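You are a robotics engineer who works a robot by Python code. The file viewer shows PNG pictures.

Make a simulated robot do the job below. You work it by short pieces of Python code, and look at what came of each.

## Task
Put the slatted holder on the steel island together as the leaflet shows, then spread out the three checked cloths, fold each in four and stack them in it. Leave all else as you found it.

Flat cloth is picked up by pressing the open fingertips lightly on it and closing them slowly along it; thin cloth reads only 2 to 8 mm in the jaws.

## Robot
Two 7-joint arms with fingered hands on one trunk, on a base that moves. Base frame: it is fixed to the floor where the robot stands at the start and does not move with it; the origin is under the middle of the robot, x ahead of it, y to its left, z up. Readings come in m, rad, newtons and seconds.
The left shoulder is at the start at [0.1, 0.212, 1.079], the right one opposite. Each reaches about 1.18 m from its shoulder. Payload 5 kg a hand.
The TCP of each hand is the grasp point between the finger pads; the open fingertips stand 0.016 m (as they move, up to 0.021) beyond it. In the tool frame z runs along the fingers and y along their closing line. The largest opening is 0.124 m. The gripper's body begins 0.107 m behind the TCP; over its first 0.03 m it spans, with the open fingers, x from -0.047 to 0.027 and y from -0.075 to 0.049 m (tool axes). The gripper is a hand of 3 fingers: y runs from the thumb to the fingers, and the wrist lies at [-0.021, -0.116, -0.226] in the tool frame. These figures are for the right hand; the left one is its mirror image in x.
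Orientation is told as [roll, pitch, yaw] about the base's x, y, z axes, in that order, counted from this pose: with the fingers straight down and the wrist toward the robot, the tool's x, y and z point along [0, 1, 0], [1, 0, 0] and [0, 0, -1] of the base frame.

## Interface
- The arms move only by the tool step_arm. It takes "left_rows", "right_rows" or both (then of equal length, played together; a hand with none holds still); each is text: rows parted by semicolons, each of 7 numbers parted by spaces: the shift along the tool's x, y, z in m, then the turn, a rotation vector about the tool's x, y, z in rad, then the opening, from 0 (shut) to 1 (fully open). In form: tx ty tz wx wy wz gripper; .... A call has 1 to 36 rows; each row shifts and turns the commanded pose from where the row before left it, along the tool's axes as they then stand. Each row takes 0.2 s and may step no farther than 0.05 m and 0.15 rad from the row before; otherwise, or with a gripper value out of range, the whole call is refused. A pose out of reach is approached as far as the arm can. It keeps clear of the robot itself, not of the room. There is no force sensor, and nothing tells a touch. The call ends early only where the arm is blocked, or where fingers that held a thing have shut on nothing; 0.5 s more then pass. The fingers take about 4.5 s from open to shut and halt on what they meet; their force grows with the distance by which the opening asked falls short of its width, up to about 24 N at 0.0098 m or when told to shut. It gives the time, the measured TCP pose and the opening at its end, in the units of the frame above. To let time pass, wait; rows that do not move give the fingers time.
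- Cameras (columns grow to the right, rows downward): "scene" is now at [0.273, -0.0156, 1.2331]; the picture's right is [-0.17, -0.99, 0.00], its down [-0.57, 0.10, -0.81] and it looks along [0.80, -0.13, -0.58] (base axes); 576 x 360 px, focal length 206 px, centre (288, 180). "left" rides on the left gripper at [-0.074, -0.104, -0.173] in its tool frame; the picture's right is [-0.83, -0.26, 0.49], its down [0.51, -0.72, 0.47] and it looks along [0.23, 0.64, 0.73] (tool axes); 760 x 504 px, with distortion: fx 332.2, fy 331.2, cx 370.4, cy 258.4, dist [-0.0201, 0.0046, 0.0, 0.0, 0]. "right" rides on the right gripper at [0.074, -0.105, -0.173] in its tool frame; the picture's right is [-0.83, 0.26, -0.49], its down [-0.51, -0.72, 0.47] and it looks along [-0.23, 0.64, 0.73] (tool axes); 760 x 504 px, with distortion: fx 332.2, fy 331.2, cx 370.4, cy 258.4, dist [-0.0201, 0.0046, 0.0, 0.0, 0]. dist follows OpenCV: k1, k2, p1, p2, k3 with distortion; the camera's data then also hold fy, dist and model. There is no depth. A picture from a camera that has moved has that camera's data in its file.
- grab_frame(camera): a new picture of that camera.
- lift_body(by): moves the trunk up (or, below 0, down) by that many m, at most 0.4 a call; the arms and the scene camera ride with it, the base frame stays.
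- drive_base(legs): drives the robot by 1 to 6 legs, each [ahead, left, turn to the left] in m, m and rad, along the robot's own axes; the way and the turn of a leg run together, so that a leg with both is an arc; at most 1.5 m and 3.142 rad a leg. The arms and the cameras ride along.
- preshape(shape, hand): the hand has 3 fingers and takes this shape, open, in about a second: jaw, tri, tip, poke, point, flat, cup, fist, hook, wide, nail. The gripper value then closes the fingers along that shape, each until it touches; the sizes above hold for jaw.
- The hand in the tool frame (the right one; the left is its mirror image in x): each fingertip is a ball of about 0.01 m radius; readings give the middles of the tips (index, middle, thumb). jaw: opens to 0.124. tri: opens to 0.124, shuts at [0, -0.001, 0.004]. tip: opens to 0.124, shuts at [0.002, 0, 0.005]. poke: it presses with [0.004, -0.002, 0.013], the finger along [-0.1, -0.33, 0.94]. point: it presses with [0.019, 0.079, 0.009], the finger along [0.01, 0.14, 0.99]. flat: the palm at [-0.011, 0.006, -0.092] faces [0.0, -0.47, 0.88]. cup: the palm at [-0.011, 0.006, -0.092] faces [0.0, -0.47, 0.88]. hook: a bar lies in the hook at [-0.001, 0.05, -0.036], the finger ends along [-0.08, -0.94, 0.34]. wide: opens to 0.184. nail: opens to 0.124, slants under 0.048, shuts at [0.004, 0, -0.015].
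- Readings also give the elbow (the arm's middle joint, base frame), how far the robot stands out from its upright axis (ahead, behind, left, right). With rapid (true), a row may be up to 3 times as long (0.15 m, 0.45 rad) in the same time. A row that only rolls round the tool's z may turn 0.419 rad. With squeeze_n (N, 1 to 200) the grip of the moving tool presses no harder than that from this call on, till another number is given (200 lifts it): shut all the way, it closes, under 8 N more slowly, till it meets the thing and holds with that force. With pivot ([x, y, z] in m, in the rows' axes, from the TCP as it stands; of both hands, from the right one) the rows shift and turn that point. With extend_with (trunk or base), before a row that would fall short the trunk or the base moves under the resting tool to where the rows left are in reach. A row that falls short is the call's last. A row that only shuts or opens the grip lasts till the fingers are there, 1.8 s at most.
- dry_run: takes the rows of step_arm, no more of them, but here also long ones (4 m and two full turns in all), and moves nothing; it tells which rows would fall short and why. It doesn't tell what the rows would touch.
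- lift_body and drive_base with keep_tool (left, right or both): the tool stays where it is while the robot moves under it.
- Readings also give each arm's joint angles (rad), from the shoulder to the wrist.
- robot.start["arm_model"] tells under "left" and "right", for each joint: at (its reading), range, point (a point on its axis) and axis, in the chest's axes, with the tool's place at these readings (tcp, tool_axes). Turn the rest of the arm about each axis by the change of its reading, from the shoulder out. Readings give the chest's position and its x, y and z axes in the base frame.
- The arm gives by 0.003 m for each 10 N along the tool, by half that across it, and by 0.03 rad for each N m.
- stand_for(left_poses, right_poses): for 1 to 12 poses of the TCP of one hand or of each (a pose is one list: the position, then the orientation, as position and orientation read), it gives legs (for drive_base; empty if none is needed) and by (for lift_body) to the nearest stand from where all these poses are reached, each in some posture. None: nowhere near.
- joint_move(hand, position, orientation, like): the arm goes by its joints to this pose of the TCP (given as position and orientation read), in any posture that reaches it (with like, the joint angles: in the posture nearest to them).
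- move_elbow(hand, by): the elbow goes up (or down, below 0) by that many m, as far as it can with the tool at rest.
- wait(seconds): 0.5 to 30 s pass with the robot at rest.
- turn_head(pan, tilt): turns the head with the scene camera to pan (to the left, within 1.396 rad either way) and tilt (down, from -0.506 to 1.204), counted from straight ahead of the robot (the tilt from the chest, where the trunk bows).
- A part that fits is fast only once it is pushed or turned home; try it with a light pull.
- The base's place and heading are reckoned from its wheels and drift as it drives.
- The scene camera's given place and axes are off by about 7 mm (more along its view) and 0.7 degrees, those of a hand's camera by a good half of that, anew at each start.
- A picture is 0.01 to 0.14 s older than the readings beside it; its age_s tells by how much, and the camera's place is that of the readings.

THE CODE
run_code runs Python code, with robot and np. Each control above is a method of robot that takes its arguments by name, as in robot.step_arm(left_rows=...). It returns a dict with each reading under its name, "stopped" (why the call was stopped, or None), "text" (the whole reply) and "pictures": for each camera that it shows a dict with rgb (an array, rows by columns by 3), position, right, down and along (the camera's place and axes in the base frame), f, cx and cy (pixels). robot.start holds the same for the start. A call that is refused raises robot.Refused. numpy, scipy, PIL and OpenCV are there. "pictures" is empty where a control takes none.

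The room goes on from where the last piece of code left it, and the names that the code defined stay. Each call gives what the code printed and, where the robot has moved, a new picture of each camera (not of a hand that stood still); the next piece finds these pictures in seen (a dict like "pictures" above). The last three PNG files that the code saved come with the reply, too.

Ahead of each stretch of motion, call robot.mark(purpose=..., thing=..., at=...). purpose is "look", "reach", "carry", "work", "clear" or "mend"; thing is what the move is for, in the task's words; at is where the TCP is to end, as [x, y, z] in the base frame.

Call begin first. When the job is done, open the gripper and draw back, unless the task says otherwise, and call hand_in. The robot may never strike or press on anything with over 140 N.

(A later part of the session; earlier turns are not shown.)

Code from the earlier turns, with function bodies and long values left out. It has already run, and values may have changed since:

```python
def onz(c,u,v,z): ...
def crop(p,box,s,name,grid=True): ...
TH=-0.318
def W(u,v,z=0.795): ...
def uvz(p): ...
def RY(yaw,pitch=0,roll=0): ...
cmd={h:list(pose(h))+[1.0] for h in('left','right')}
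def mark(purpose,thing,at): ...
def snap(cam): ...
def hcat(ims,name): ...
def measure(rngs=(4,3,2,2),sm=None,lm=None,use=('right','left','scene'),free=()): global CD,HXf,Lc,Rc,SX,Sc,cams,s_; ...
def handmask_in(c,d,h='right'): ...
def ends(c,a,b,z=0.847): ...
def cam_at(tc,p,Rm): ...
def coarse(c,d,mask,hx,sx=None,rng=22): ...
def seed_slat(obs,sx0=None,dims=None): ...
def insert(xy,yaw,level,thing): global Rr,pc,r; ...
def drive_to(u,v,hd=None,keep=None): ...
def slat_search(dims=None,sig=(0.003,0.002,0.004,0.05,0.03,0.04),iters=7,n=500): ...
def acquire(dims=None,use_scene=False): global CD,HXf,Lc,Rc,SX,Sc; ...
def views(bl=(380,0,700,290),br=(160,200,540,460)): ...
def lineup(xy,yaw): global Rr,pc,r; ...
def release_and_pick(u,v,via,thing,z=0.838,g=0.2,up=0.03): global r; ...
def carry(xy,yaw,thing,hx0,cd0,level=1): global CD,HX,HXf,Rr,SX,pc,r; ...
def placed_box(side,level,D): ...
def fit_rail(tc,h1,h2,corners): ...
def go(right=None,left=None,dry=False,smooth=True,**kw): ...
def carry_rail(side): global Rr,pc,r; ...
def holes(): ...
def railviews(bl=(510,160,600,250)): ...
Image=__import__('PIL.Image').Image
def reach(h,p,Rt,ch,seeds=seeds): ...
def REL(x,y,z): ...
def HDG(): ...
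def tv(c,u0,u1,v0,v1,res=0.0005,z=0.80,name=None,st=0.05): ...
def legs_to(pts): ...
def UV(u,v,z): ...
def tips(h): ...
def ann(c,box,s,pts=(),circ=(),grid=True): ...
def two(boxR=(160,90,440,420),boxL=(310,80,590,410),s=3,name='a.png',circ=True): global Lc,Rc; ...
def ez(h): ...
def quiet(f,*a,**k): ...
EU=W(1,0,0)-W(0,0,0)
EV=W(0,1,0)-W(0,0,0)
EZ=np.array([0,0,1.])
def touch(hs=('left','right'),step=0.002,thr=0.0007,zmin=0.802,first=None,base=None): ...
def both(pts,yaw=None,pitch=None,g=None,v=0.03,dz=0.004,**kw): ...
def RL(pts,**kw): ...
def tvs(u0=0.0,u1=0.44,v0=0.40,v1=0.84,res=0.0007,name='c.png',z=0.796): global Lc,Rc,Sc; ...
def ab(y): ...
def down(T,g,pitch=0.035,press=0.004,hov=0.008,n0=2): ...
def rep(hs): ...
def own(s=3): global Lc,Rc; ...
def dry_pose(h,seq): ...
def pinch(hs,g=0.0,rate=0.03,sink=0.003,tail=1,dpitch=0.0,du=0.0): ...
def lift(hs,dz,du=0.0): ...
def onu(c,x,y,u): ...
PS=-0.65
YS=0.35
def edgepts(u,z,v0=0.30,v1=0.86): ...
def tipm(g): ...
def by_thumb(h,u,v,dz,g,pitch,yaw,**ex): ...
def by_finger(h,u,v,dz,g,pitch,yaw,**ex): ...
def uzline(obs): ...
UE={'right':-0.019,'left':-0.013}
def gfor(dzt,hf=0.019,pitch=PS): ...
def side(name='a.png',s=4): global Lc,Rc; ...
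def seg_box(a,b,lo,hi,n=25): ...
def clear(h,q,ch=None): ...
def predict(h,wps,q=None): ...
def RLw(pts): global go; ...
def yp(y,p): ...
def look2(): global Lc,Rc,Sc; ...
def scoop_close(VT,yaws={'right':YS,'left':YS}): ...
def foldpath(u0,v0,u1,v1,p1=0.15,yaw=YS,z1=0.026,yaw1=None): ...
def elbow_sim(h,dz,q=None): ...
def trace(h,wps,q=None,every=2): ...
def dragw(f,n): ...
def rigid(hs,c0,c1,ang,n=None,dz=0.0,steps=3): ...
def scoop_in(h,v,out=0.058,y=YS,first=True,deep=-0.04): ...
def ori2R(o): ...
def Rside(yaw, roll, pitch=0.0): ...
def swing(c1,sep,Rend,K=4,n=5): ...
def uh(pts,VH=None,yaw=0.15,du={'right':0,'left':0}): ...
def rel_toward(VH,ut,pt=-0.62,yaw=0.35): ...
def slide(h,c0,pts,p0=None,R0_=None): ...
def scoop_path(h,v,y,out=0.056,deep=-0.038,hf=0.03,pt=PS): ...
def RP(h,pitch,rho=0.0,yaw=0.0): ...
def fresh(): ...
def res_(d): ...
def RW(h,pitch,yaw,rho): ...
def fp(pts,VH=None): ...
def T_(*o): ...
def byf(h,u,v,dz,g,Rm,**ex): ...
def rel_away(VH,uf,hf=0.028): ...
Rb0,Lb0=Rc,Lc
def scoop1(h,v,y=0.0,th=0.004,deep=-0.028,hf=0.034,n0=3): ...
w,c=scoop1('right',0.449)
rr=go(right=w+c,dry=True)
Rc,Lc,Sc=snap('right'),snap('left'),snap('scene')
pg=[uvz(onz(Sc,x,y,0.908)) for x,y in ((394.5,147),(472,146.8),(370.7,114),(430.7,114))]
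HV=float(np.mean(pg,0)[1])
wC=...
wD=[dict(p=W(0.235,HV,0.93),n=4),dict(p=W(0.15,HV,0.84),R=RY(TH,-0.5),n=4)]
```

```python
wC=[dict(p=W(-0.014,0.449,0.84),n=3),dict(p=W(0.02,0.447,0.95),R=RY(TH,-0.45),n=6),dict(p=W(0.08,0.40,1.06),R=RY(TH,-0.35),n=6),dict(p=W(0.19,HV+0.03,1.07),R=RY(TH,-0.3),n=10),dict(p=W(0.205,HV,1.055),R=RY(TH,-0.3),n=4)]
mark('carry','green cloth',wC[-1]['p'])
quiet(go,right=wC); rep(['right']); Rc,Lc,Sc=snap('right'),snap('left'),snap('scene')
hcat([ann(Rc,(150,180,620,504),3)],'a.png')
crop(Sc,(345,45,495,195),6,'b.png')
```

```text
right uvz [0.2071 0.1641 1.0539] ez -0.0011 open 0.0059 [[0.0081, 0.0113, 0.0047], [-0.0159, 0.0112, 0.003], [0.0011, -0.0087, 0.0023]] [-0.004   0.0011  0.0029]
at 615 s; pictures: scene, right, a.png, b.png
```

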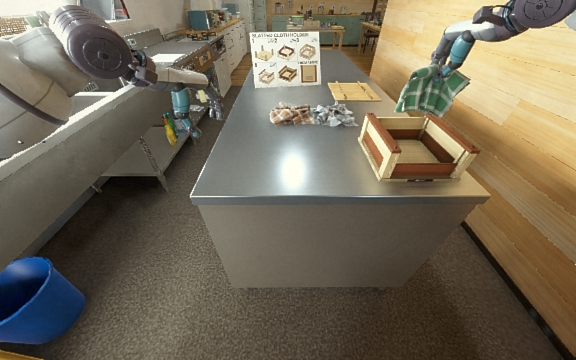

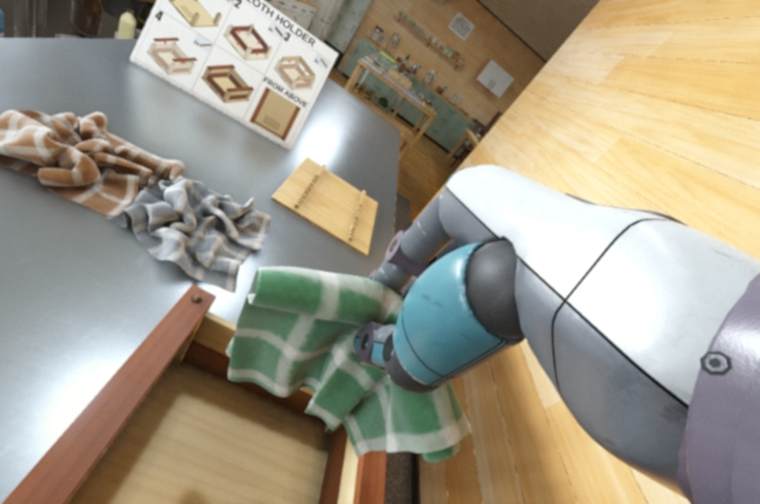

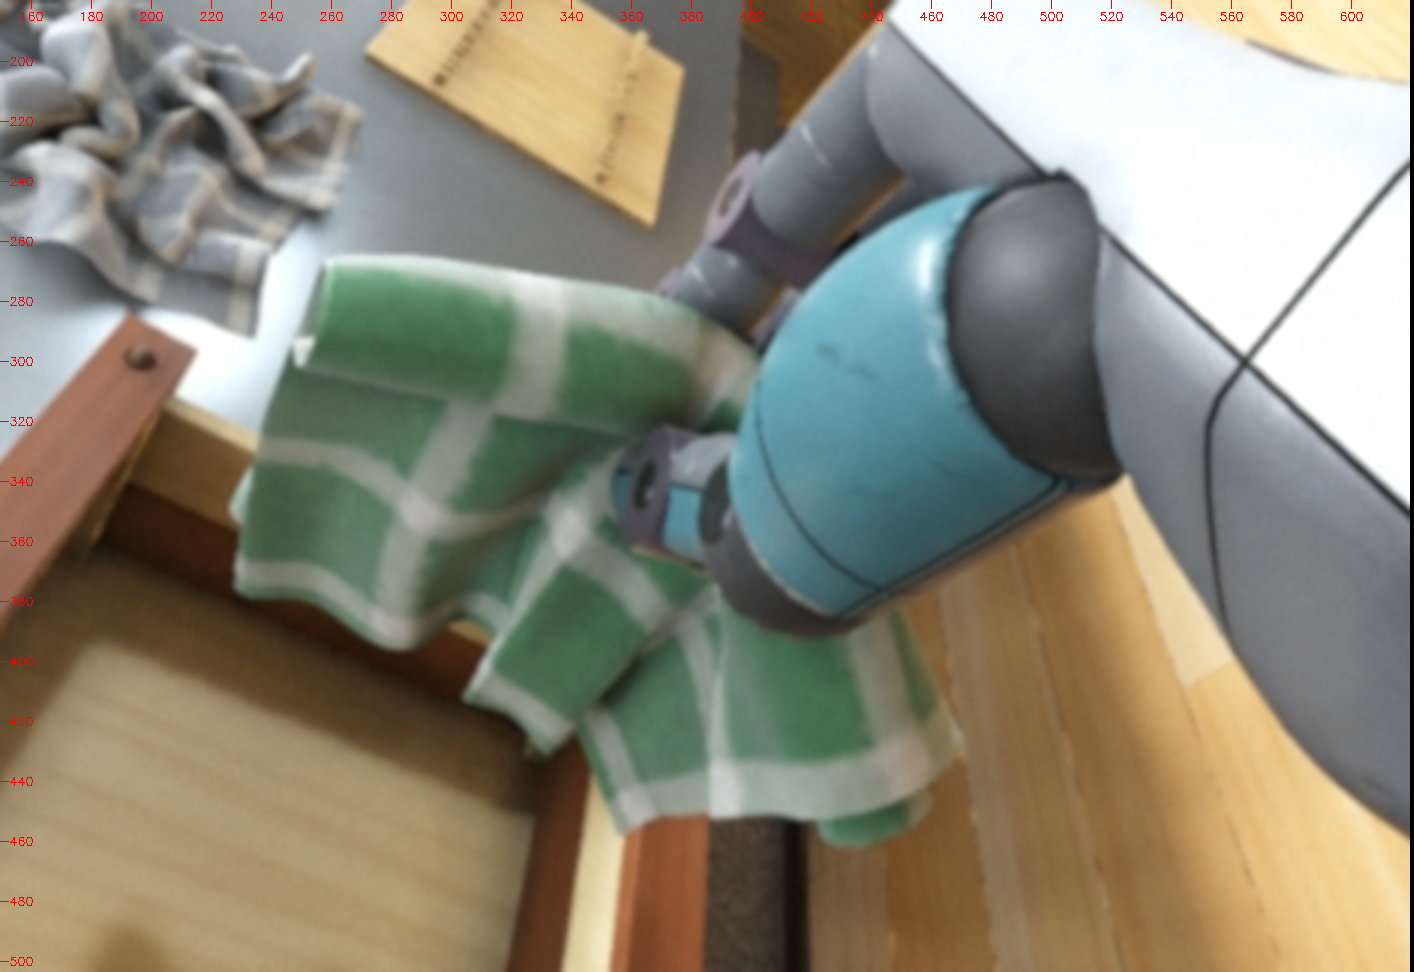

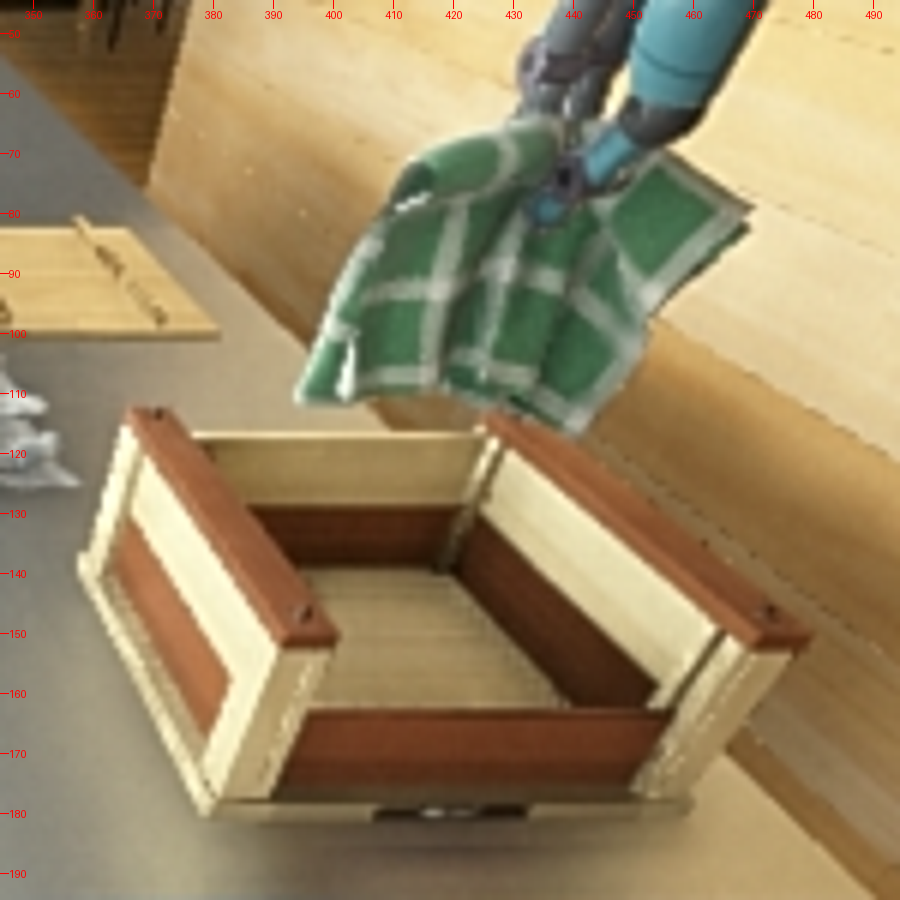

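```python
print('peg',T_((Rc,196,298),(Sc,370.7,113.3)),uvz(onz(Rc,196,300,0.904)))
print('botL',T_((Rc,229,377),(Sc,402,110)))
print('botL2',T_((Rc,227,349),(Sc,394,110)))
print('foldL',T_((Rc,257,283),(Sc,413,74)))
print('foldR',T_((Rc,468,432),(Sc,469,79)))
print('botR',T_((Rc,358,457),(Sc,441,117)))
print('botM',T_((Rc,305,412),(Sc,425,106)))
print('right rail inner top',uvz(onz(Rc,359,490,0.903)),'outer',uvz(onz(Rc,386,490,0.903)),'left rail inner',uvz(onz(Rc,214,297,0.903)),uvz(onz(Rc,55,500,0.903)),'back foot',uvz(onz(Rc,250,392,0.803)))
```

```text
peg (array([0.275 , 0.2836, 0.9192]), [0.0007, 0.0007]) [0.2846 0.2844 0.904 ]
botL (array([0.1899, 0.2257, 0.9664]), [0.001, 0.001])
botL2 (array([0.2163, 0.2363, 0.9554]), [0.001, 0.001])
foldL (array([0.176 , 0.2408, 1.0709]), [0.0005, 0.0005])
foldR (array([0.158 , 0.1016, 1.0632]), [0.002, 0.002])
botR (array([0.1824, 0.1052, 0.9481]), [0.0023, 0.0023])
botM (array([0.1777, 0.1708, 0.9843]), [0.0006, 0.0006])
right rail inner top [0.1814 0.0777 0.903 ] outer [0.1898 0.0496 0.903 ] left rail inner [0.2988 0.2726 0.903 ] [0.116  0.2752 0.903 ] back foot [0.2807 0.1852 0.803 ]
at 615 s; pictures: none, as the robot has not moved
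```

```python
HU,HV=0.176,0.1745
w=[dict(p=W(0.232,HV,1.01),R=RY(TH,-0.38),n=4),dict(p=W(0.25,HV,0.94),R=RY(TH,-0.5),n=5),dict(p=W(0.245,HV,0.915),n=3),dict(p=W(0.218,HV,0.895),n=3)]
mark('carry','green cloth',W(0.15,HV,0.847))
quiet(go,right=w); rep(['right']); Rc,Lc,Sc=snap('right'),snap('left'),snap('scene')
hcat([ann(Rc,(150,180,620,504),3)],'a.png')
crop(Sc,(345,85,495,195),8,'b.png')
```

```text
right uvz [0.2196 0.1751 0.8943] ez -0.0007 open 0.0059 [[0.0081, 0.0113, 0.0047], [-0.0159, 0.0112, 0.003], [0.0011, -0.0087, 0.0023]] [-0.001   0.001  -0.0018]
at 618 s; pictures: scene, right, a.png, b.png
```

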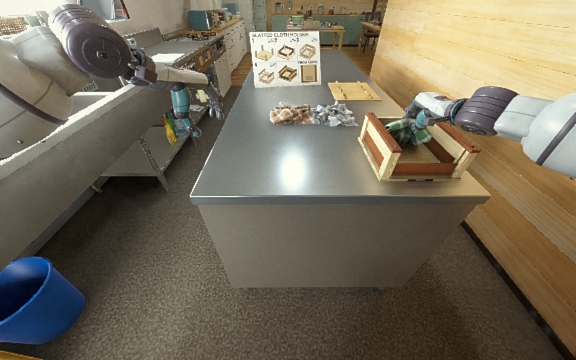

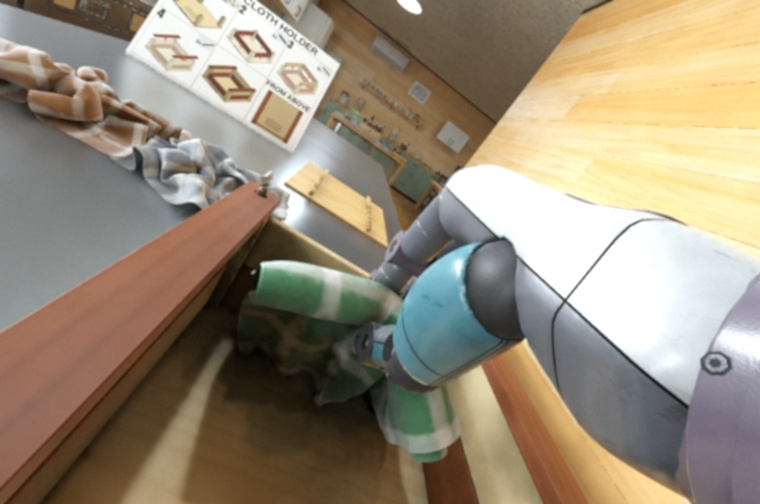

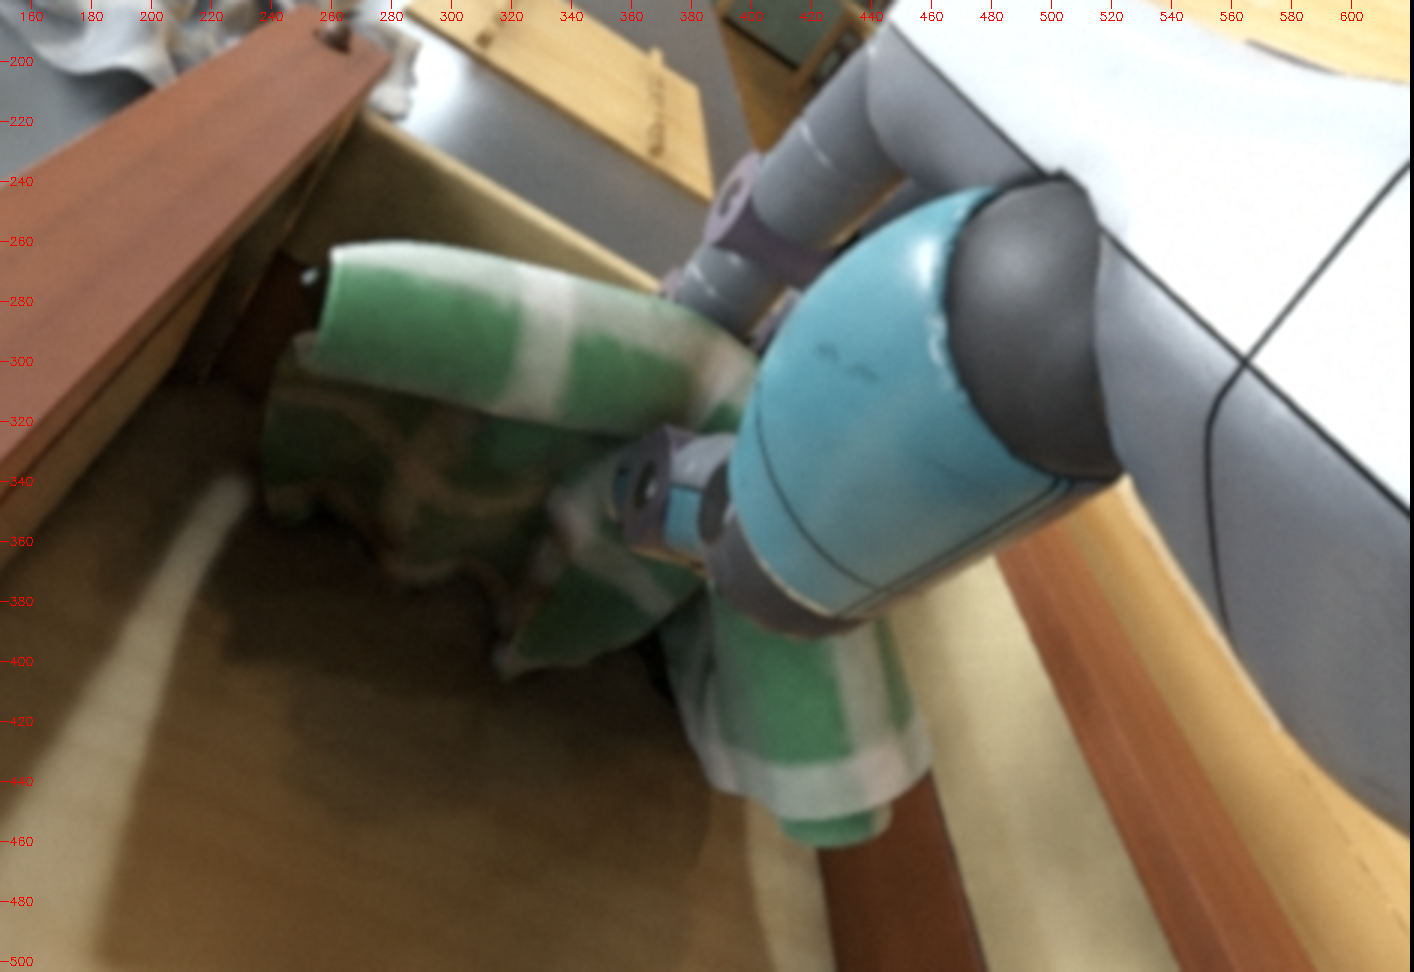

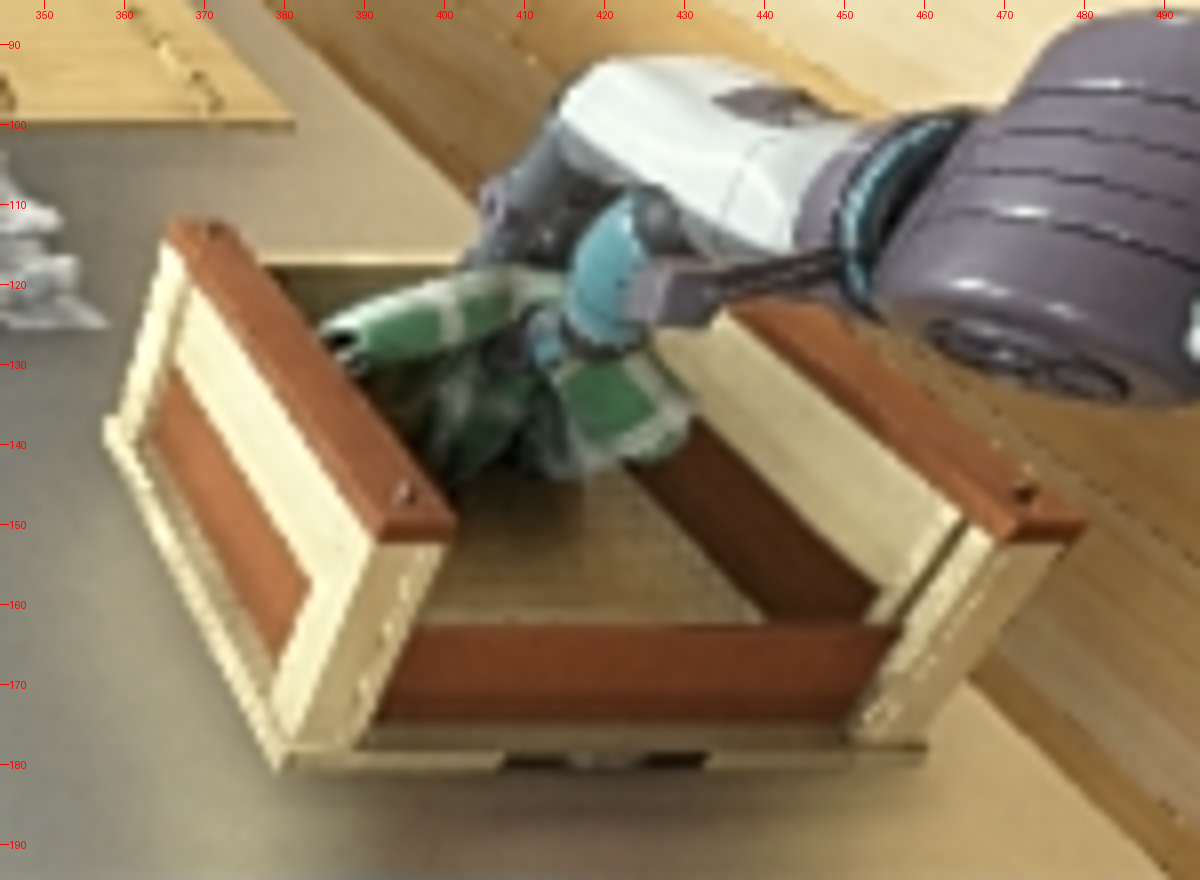

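```python
print([uvz(onz(Rc,x,y,0.806)) for x,y in ((240,350),(283,372),(318,404))])
w=[dict(p=W(0.18,HV,0.866),R=RY(TH,-0.45),n=4),dict(p=W(0.148,HV,0.845),R=RY(TH,-0.35),n=4)]
quiet(go,right=w); rep(['right']); Rc,Lc,Sc=snap('right'),snap('left'),snap('scene')
def bright(c,g=0.6):
    d=dict(c); d['rgb']=(255*(c['rgb']/255.)**g).astype(np.uint8); return d
hcat([ann(bright(Rc),(150,180,620,504),3)],'a.png')
crop(bright(Sc,0.8),(345,85,495,195),8,'b.png')
```

```text
[array([0.2445, 0.2379, 0.806 ]), array([0.2434, 0.2013, 0.806 ]), array([0.2294, 0.1678, 0.806 ])]
right uvz [0.1491 0.1752 0.8441] ez -0.0009 open 0.0059 [[0.0081, 0.0113, 0.0047], [-0.0159, 0.0112, 0.003], [0.0011, -0.0087, 0.0023]] [ 0.003   0.0003 -0.0009]
at 620 s; pictures: scene, right, a.png, b.png
```

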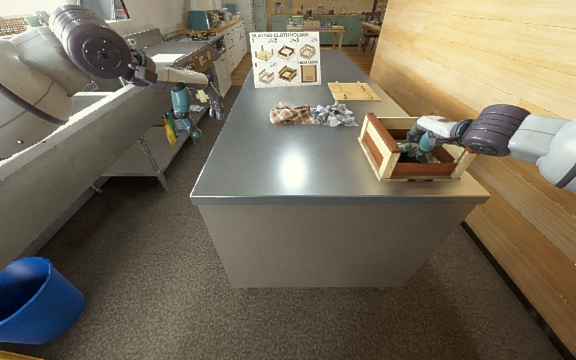

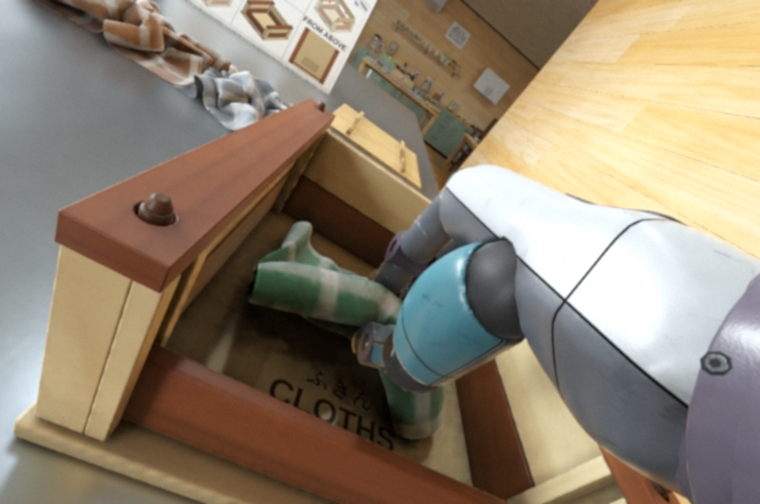

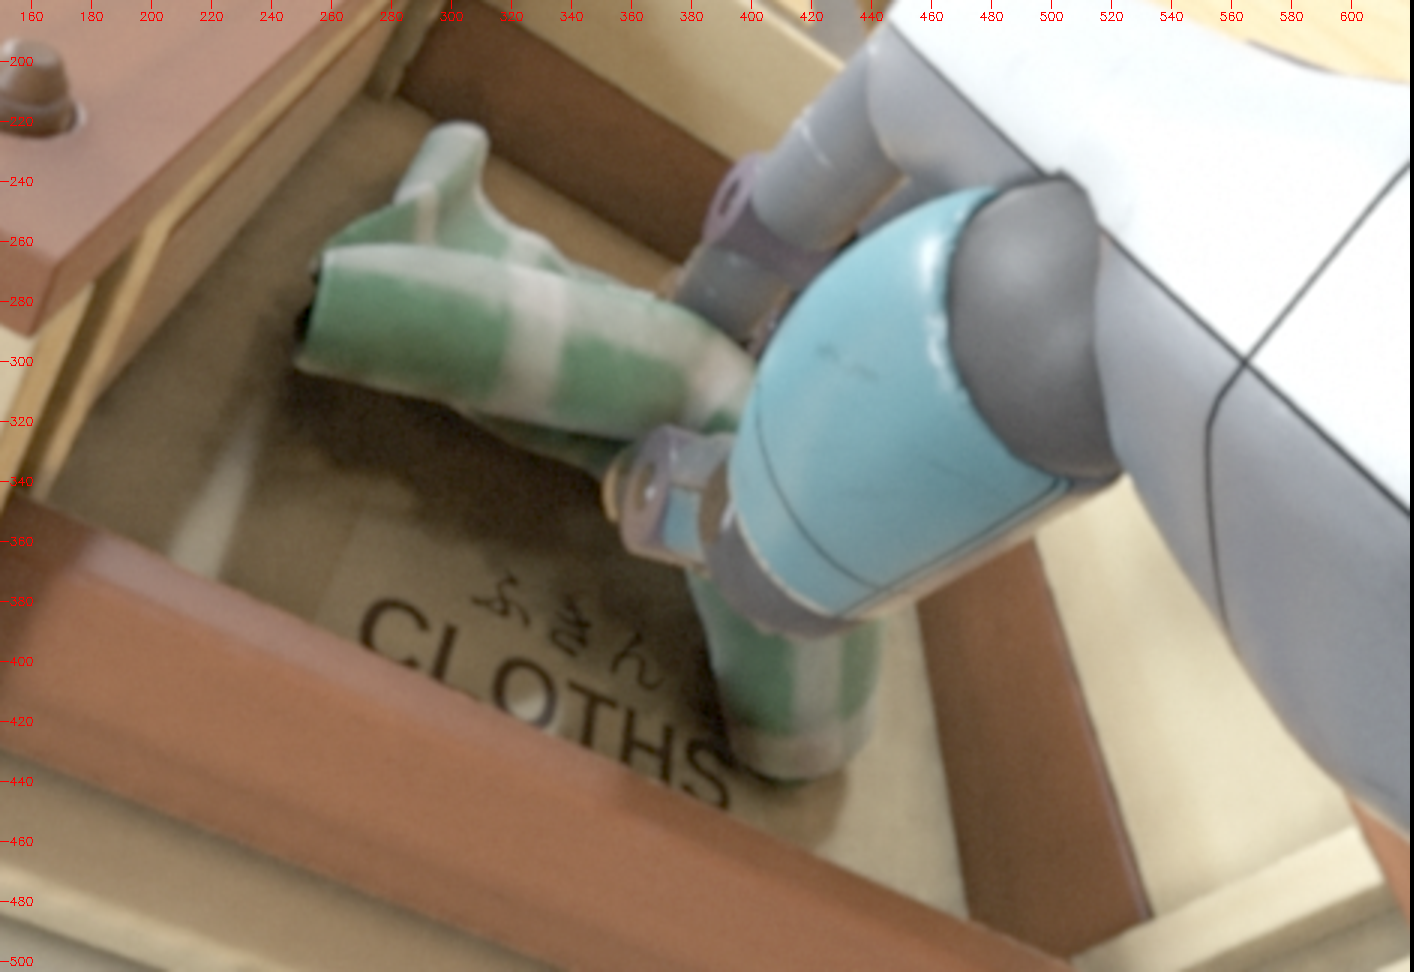

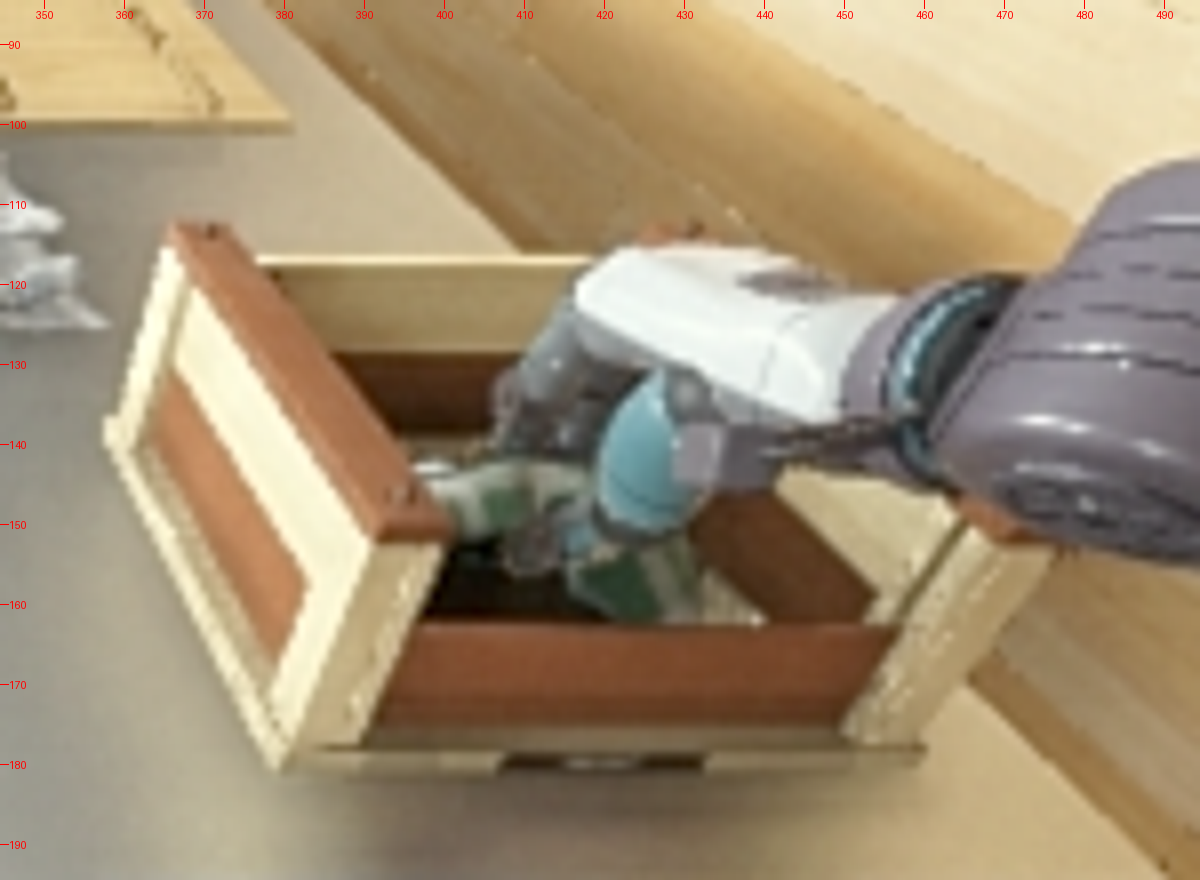

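```python
print('front wall inner top',[uvz(onz(Rc,x,y,0.848)) for x,y in ((260,392),(400,455))],[uvz(t) for t in tips('right')])
def byt(h,u,v,z,g,Rm,**ex):
    f,t=tipm(g); return dict(p=W(u,v,z)-Rm@t,R=Rm,g=g,**ex)
w=[dict(p=cmd['right'][0]-0.002*EU,g=0.16,n=1),dict(n=2),byt('right',0.118,HV,0.838,0.3,RY(TH,-0.35),n=3),byt('right',0.099,HV,0.846,0.42,RY(TH,-0.3),n=3),dict(n=1),byt('right',0.092,HV,0.885,0.42,RY(TH,-0.25),n=3),byt('right',0.095,HV,0.95,0.42,RY(TH,-0.1),n=3)]
mark('clear','green cloth',w[-1]['p'])
quiet(go,right=w,smooth=False); rep(['right']); Rc,Lc,Sc=snap('right'),snap('left'),snap('scene')
hcat([ann(bright(Rc),(60,180,530,504),3)],'a.png')
crop(bright(Sc,0.8),(345,85,495,195),8,'b.png')
```

```text
front wall inner top [array([0.0737, 0.2271, 0.848 ]), array([0.0738, 0.1575, 0.848 ])] [array([0.1613, 0.1833, 0.8435]), array([0.1607, 0.1593, 0.8451]), array([0.1417, 0.1763, 0.839 ])]
right uvz [0.1317 0.1755 0.9557] ez -0.0009 open 0.0505 [[0.0077, 0.0369, 0.0047], [-0.0158, 0.0353, 0.0049], [-0.0001, -0.037, 0.0025]] [-0.001   0.0044 -0.004 ]
at 624 s; pictures: scene, right, a.png, b.png
```

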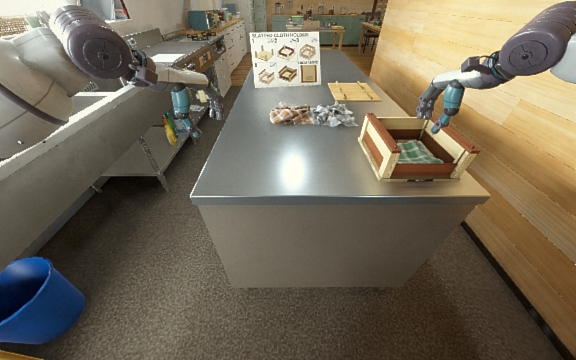

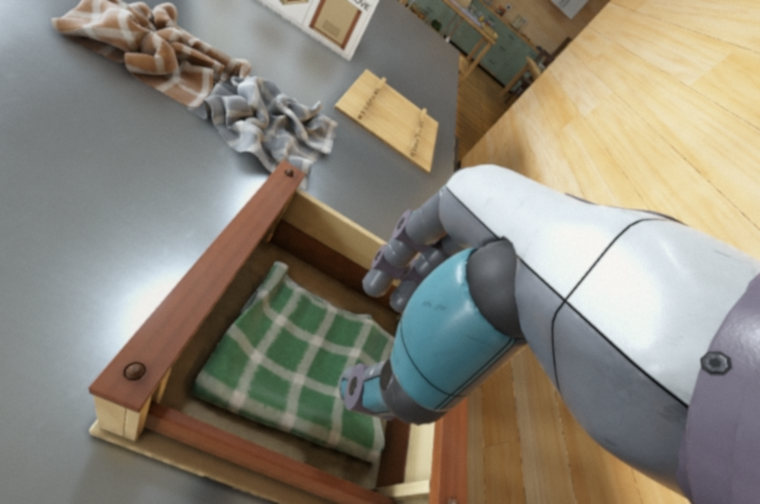

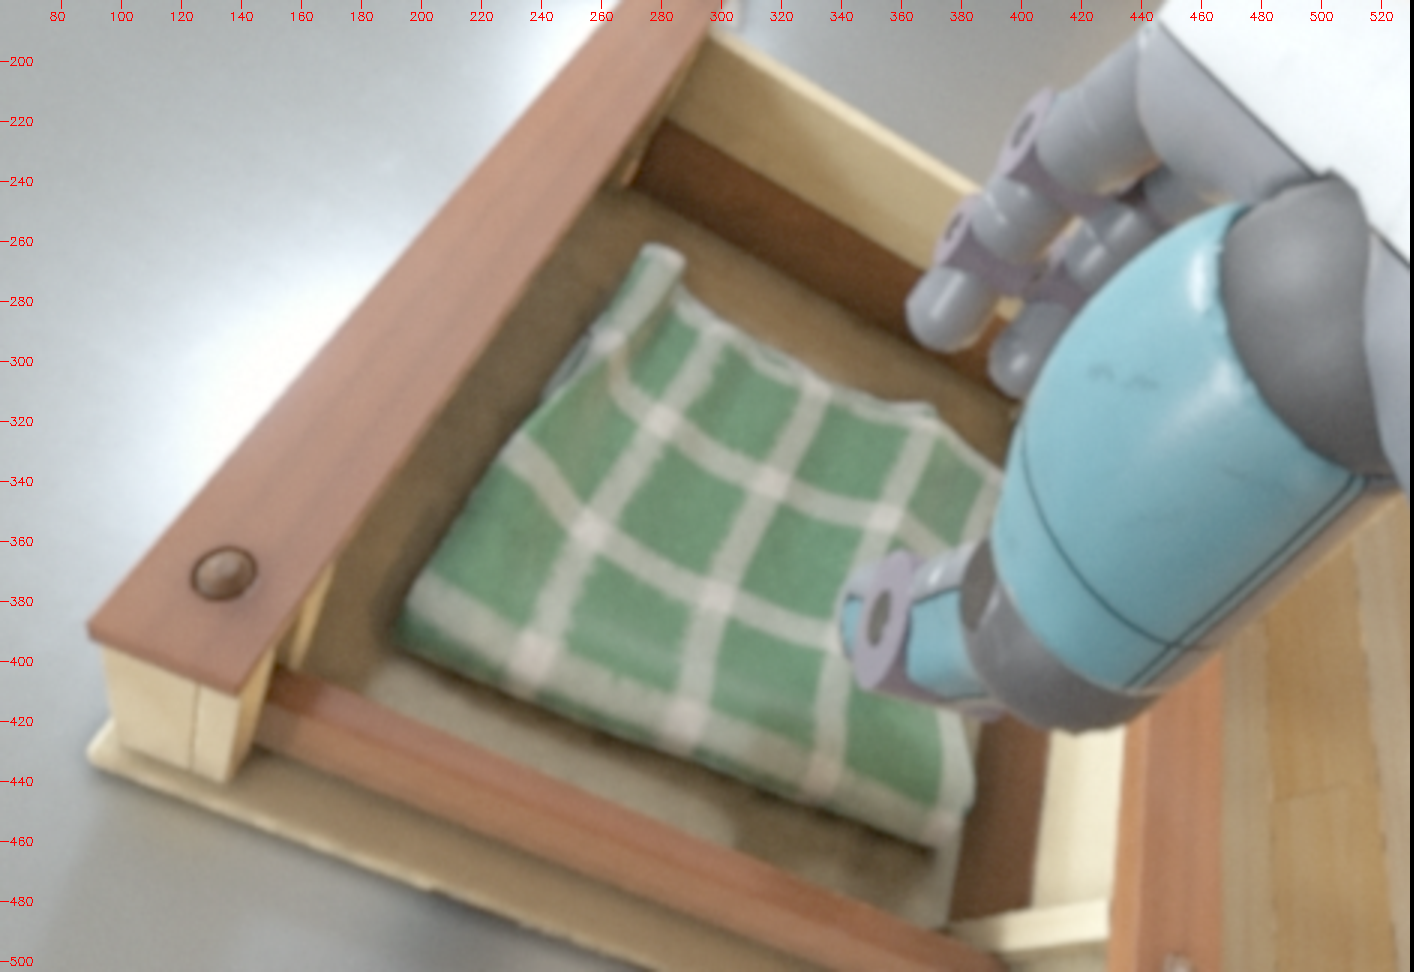

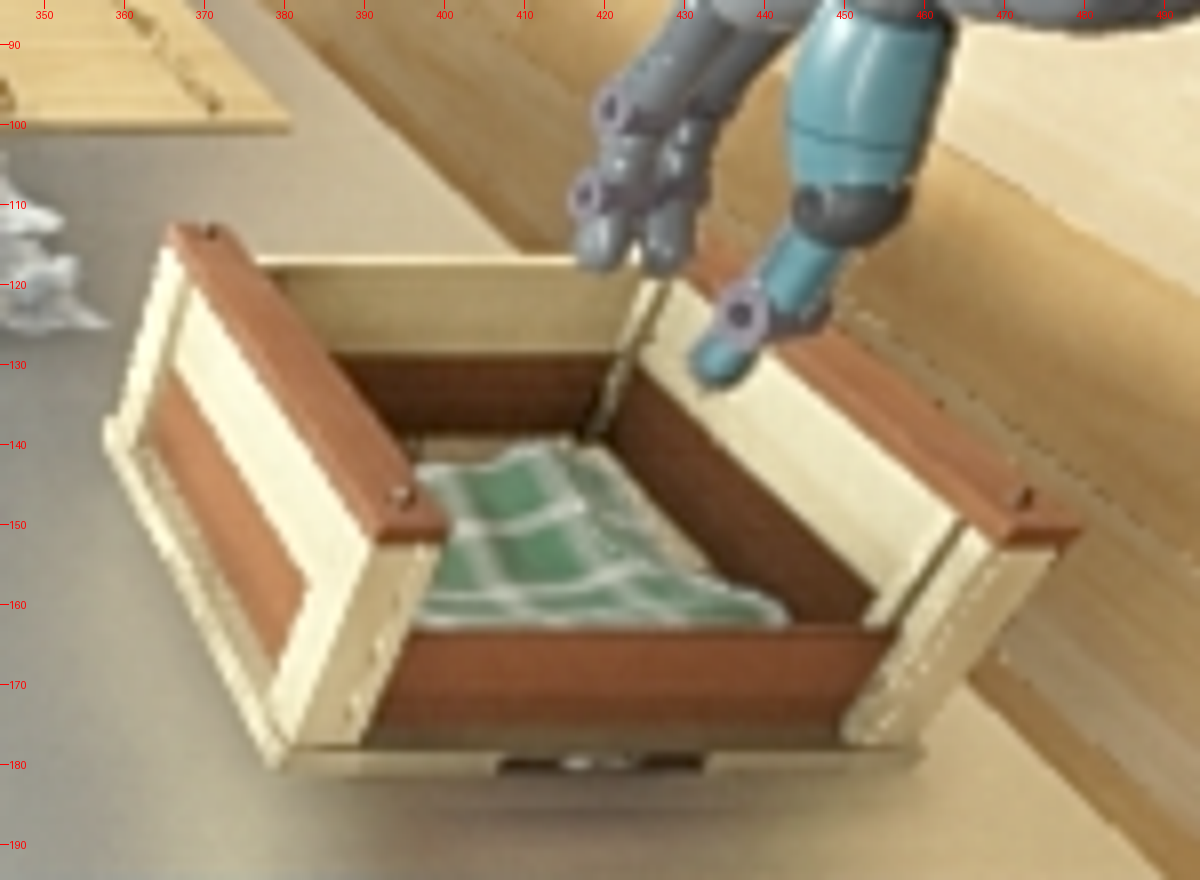

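```python
DRL=-0.0022*EU-0.0059*EV-0.0063*EZ
def toL(c):
    d=dict(c); d['position']=np.array(c['position'])-DRL; return d
Rg1=Rc
print('green in holder',[uvz(onz(Rc,x,y,0.812)) for x,y in ((192,390),(372,460),(330,304),(395,337))])
RbL=toL(Rb0)
pairs={'NL apex':((348,185),(274,135)),'NR corner':((491,101),(434,192)),'cone fold end':((400,124),(353,141)),'dome top':((360,103),(345,93)),'cross':((341,139),(309,103)),'left hem':((305,128),(293,70)),'Z tip':((406,135),(353,150)),'Z bottom':((420,145),(355,167)),'ridge':((432,100),(398,128)),'right edge up':((439,57),(434,128)),'cross NR':((464,89),(428,167)),'cross NR2':((439,107),(396,154)),'FL':((300,89),(330,46)),'FR':((404,18),(450,82))}
for k,(a,b) in pairs.items(): print(k,T_((Lb0,*a),(RbL,*b)))
hcat([ann(Lb0,(295,85,435,195),7),ann(Rb0,(265,60,405,180),7)],'a.png')
hcat([ann(Rc,(40,0,260,120),7)],'b.png')
```

```text
green in holder [array([0.097 , 0.2531, 0.812 ]), array([0.1036, 0.081 , 0.812 ]), array([0.2372, 0.1731, 0.812 ]), array([0.241, 0.082, 0.812])]
NL apex (array([0.404 , 0.6391, 0.8192]), [0.0004, 0.0004])
NR corner (array([0.442 , 0.459 , 0.8007]), [0.0006, 0.0006])
cone fold end (array([0.4325, 0.5645, 0.8331]), [0.0032, 0.0032])
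dome top (array([0.4724, 0.5927, 0.8474]), [0.0013, 0.0013])
cross (array([0.4624, 0.6267, 0.8235]), [0.0015, 0.0015])
left hem (array([0.4899, 0.6586, 0.8329]), [0.0032, 0.0032])
Z tip (array([0.4321, 0.5616, 0.8185]), [0.0012, 0.0012])
Z bottom (array([0.4186, 0.5523, 0.8105]), [0.0011, 0.0011])
ridge (array([0.4367, 0.5282, 0.855 ]), [0.008, 0.008])
right edge up (array([0.5074, 0.4888, 0.8282]), [0.0014, 0.0014])
cross NR (array([0.4727, 0.4757, 0.8027]), [0.0014, 0.0014])
cross NR2 (array([0.4467, 0.5175, 0.8227]), [0.0007, 0.0007])
FL (array([0.5833, 0.6501, 0.8141]), [0.0041, 0.0041])
FR (array([0.62  , 0.4882, 0.8163]), [0.002, 0.002])
at 624 s; pictures: a.png, b.png
```

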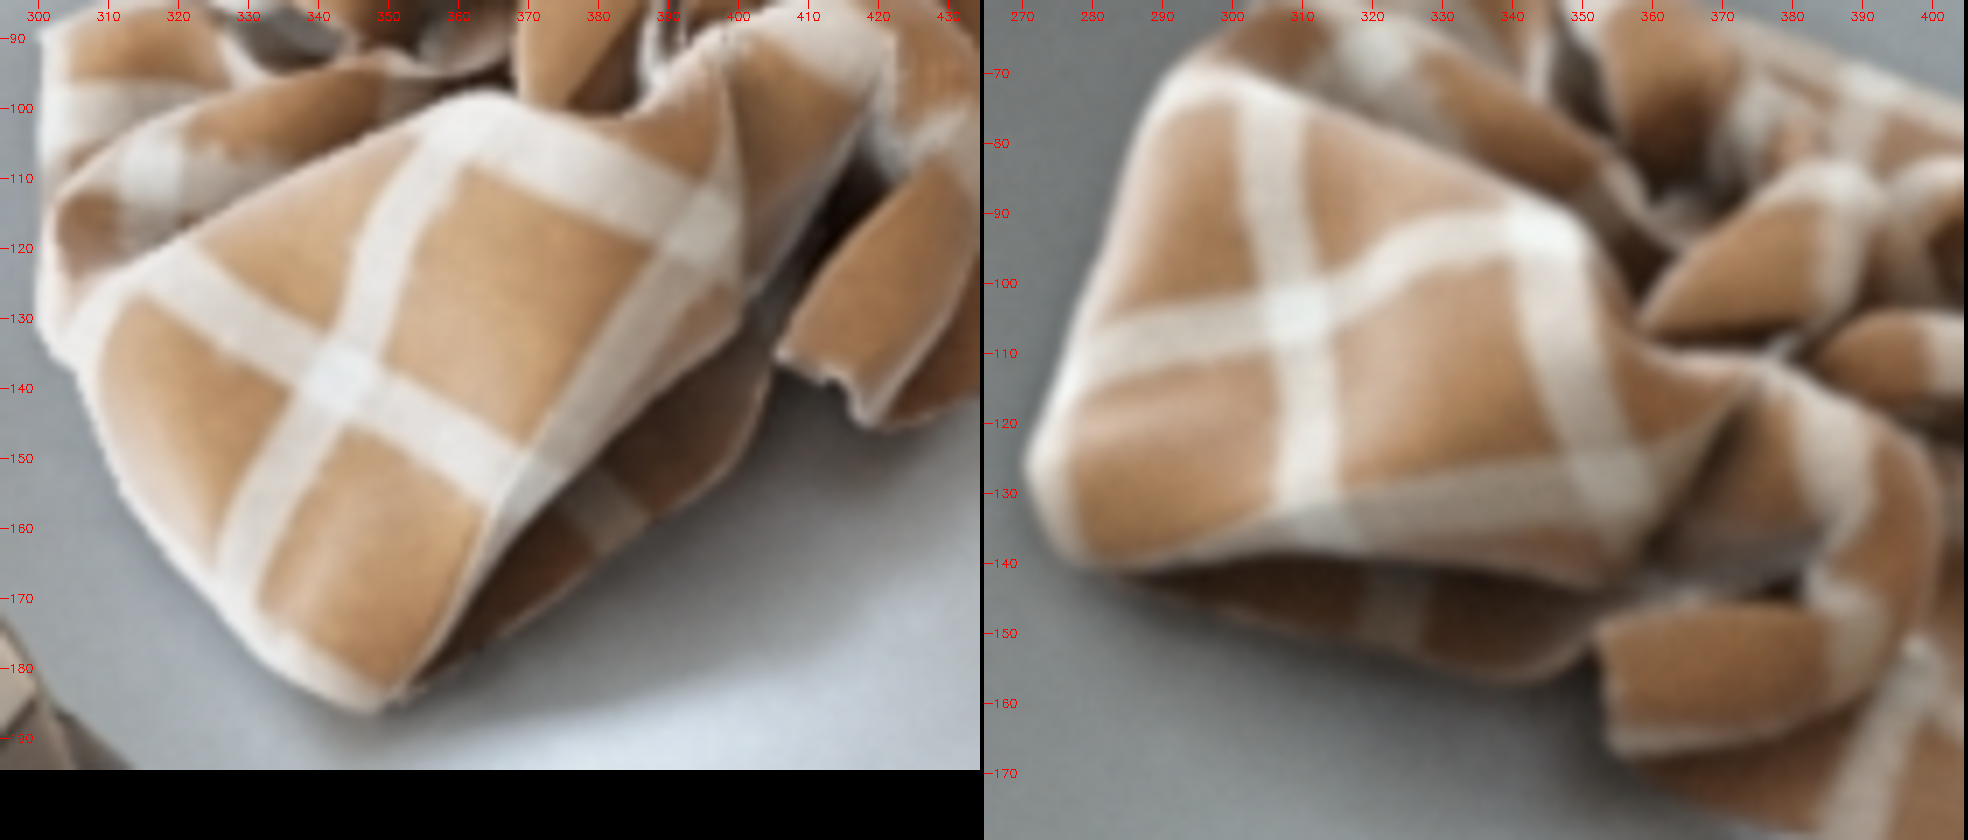

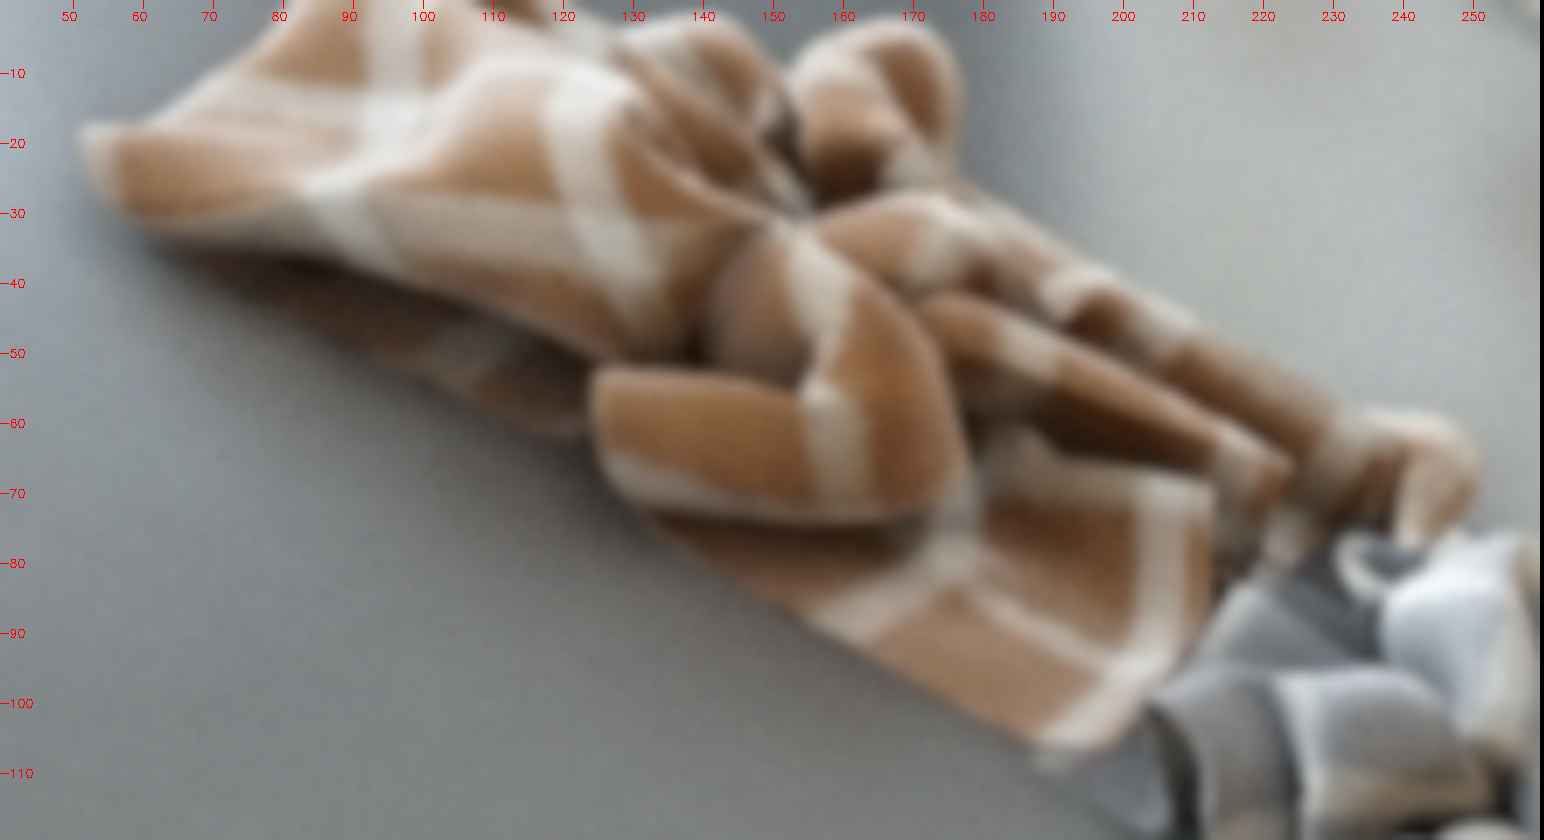

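```python
w=[dict(p=W(0.16,0.23,0.975),R=RY(TH+0.03,-0.08),n=3),dict(p=W(0.24,0.40,0.96),R=RY(TH+0.2,-0.02),g=0.3,n=6),dict(p=W(0.295,0.478,0.895),R=RY(TH+0.25,0.03),g=0.28,n=5)]
print(robot.stand_for(right_poses=[[*map(float,W(0.465,0.485,0.812)),0,0.035,TH+0.25]])['text'][:300])
rr=go(right=w,dry=True)
if 'every row' in rr['text']:
    mark('reach','brown cloth',W(0.465,0.485,0.812))
    quiet(go,right=w); drive_to(-0.54,0.578,0)
    Rc,Lc,Sc=snap('right'),snap('left'),snap('scene')
    hcat([tv(c,0.36,0.60,0.40,0.64,0.0004,z=z) for c,z in((Lc,0.803),(Rc,0.797))],'a.png')
    Image.fromarray(ann(Rc,(220,200,500,480),4)).save('b.png')
```

```text
legs: [[0.225, 0.0, 0.0]]
by: 0.0
14 every row is in reach
base [-0.5476  0.5762] -0.013000000000000012
right t 629.9 p [1.2028 0.1077 0.8948] uv [0.4422 0.4727] ori [ 0.004  0.027 -0.075] open 0.0357 err [0. 0. 0.] aerr [0. 0. 0.] q [2.34, 0.497, -1.705, 1.229, 1.389, -1.0, 0.569]
left t 629.9 p [1.1201 0.4765 0.9698] uv [0.2483 0.7971] ori [ 0.002 -0.201 -0.82 ] open 0.0609 err [0. 0. 0.] aerr [0. 0. 0.] q [1.925, 1.044, -1.012, 1.937, 1.25, -1.117, 0.374]
at 630 s; pictures: scene, right, left, a.png, b.png
```

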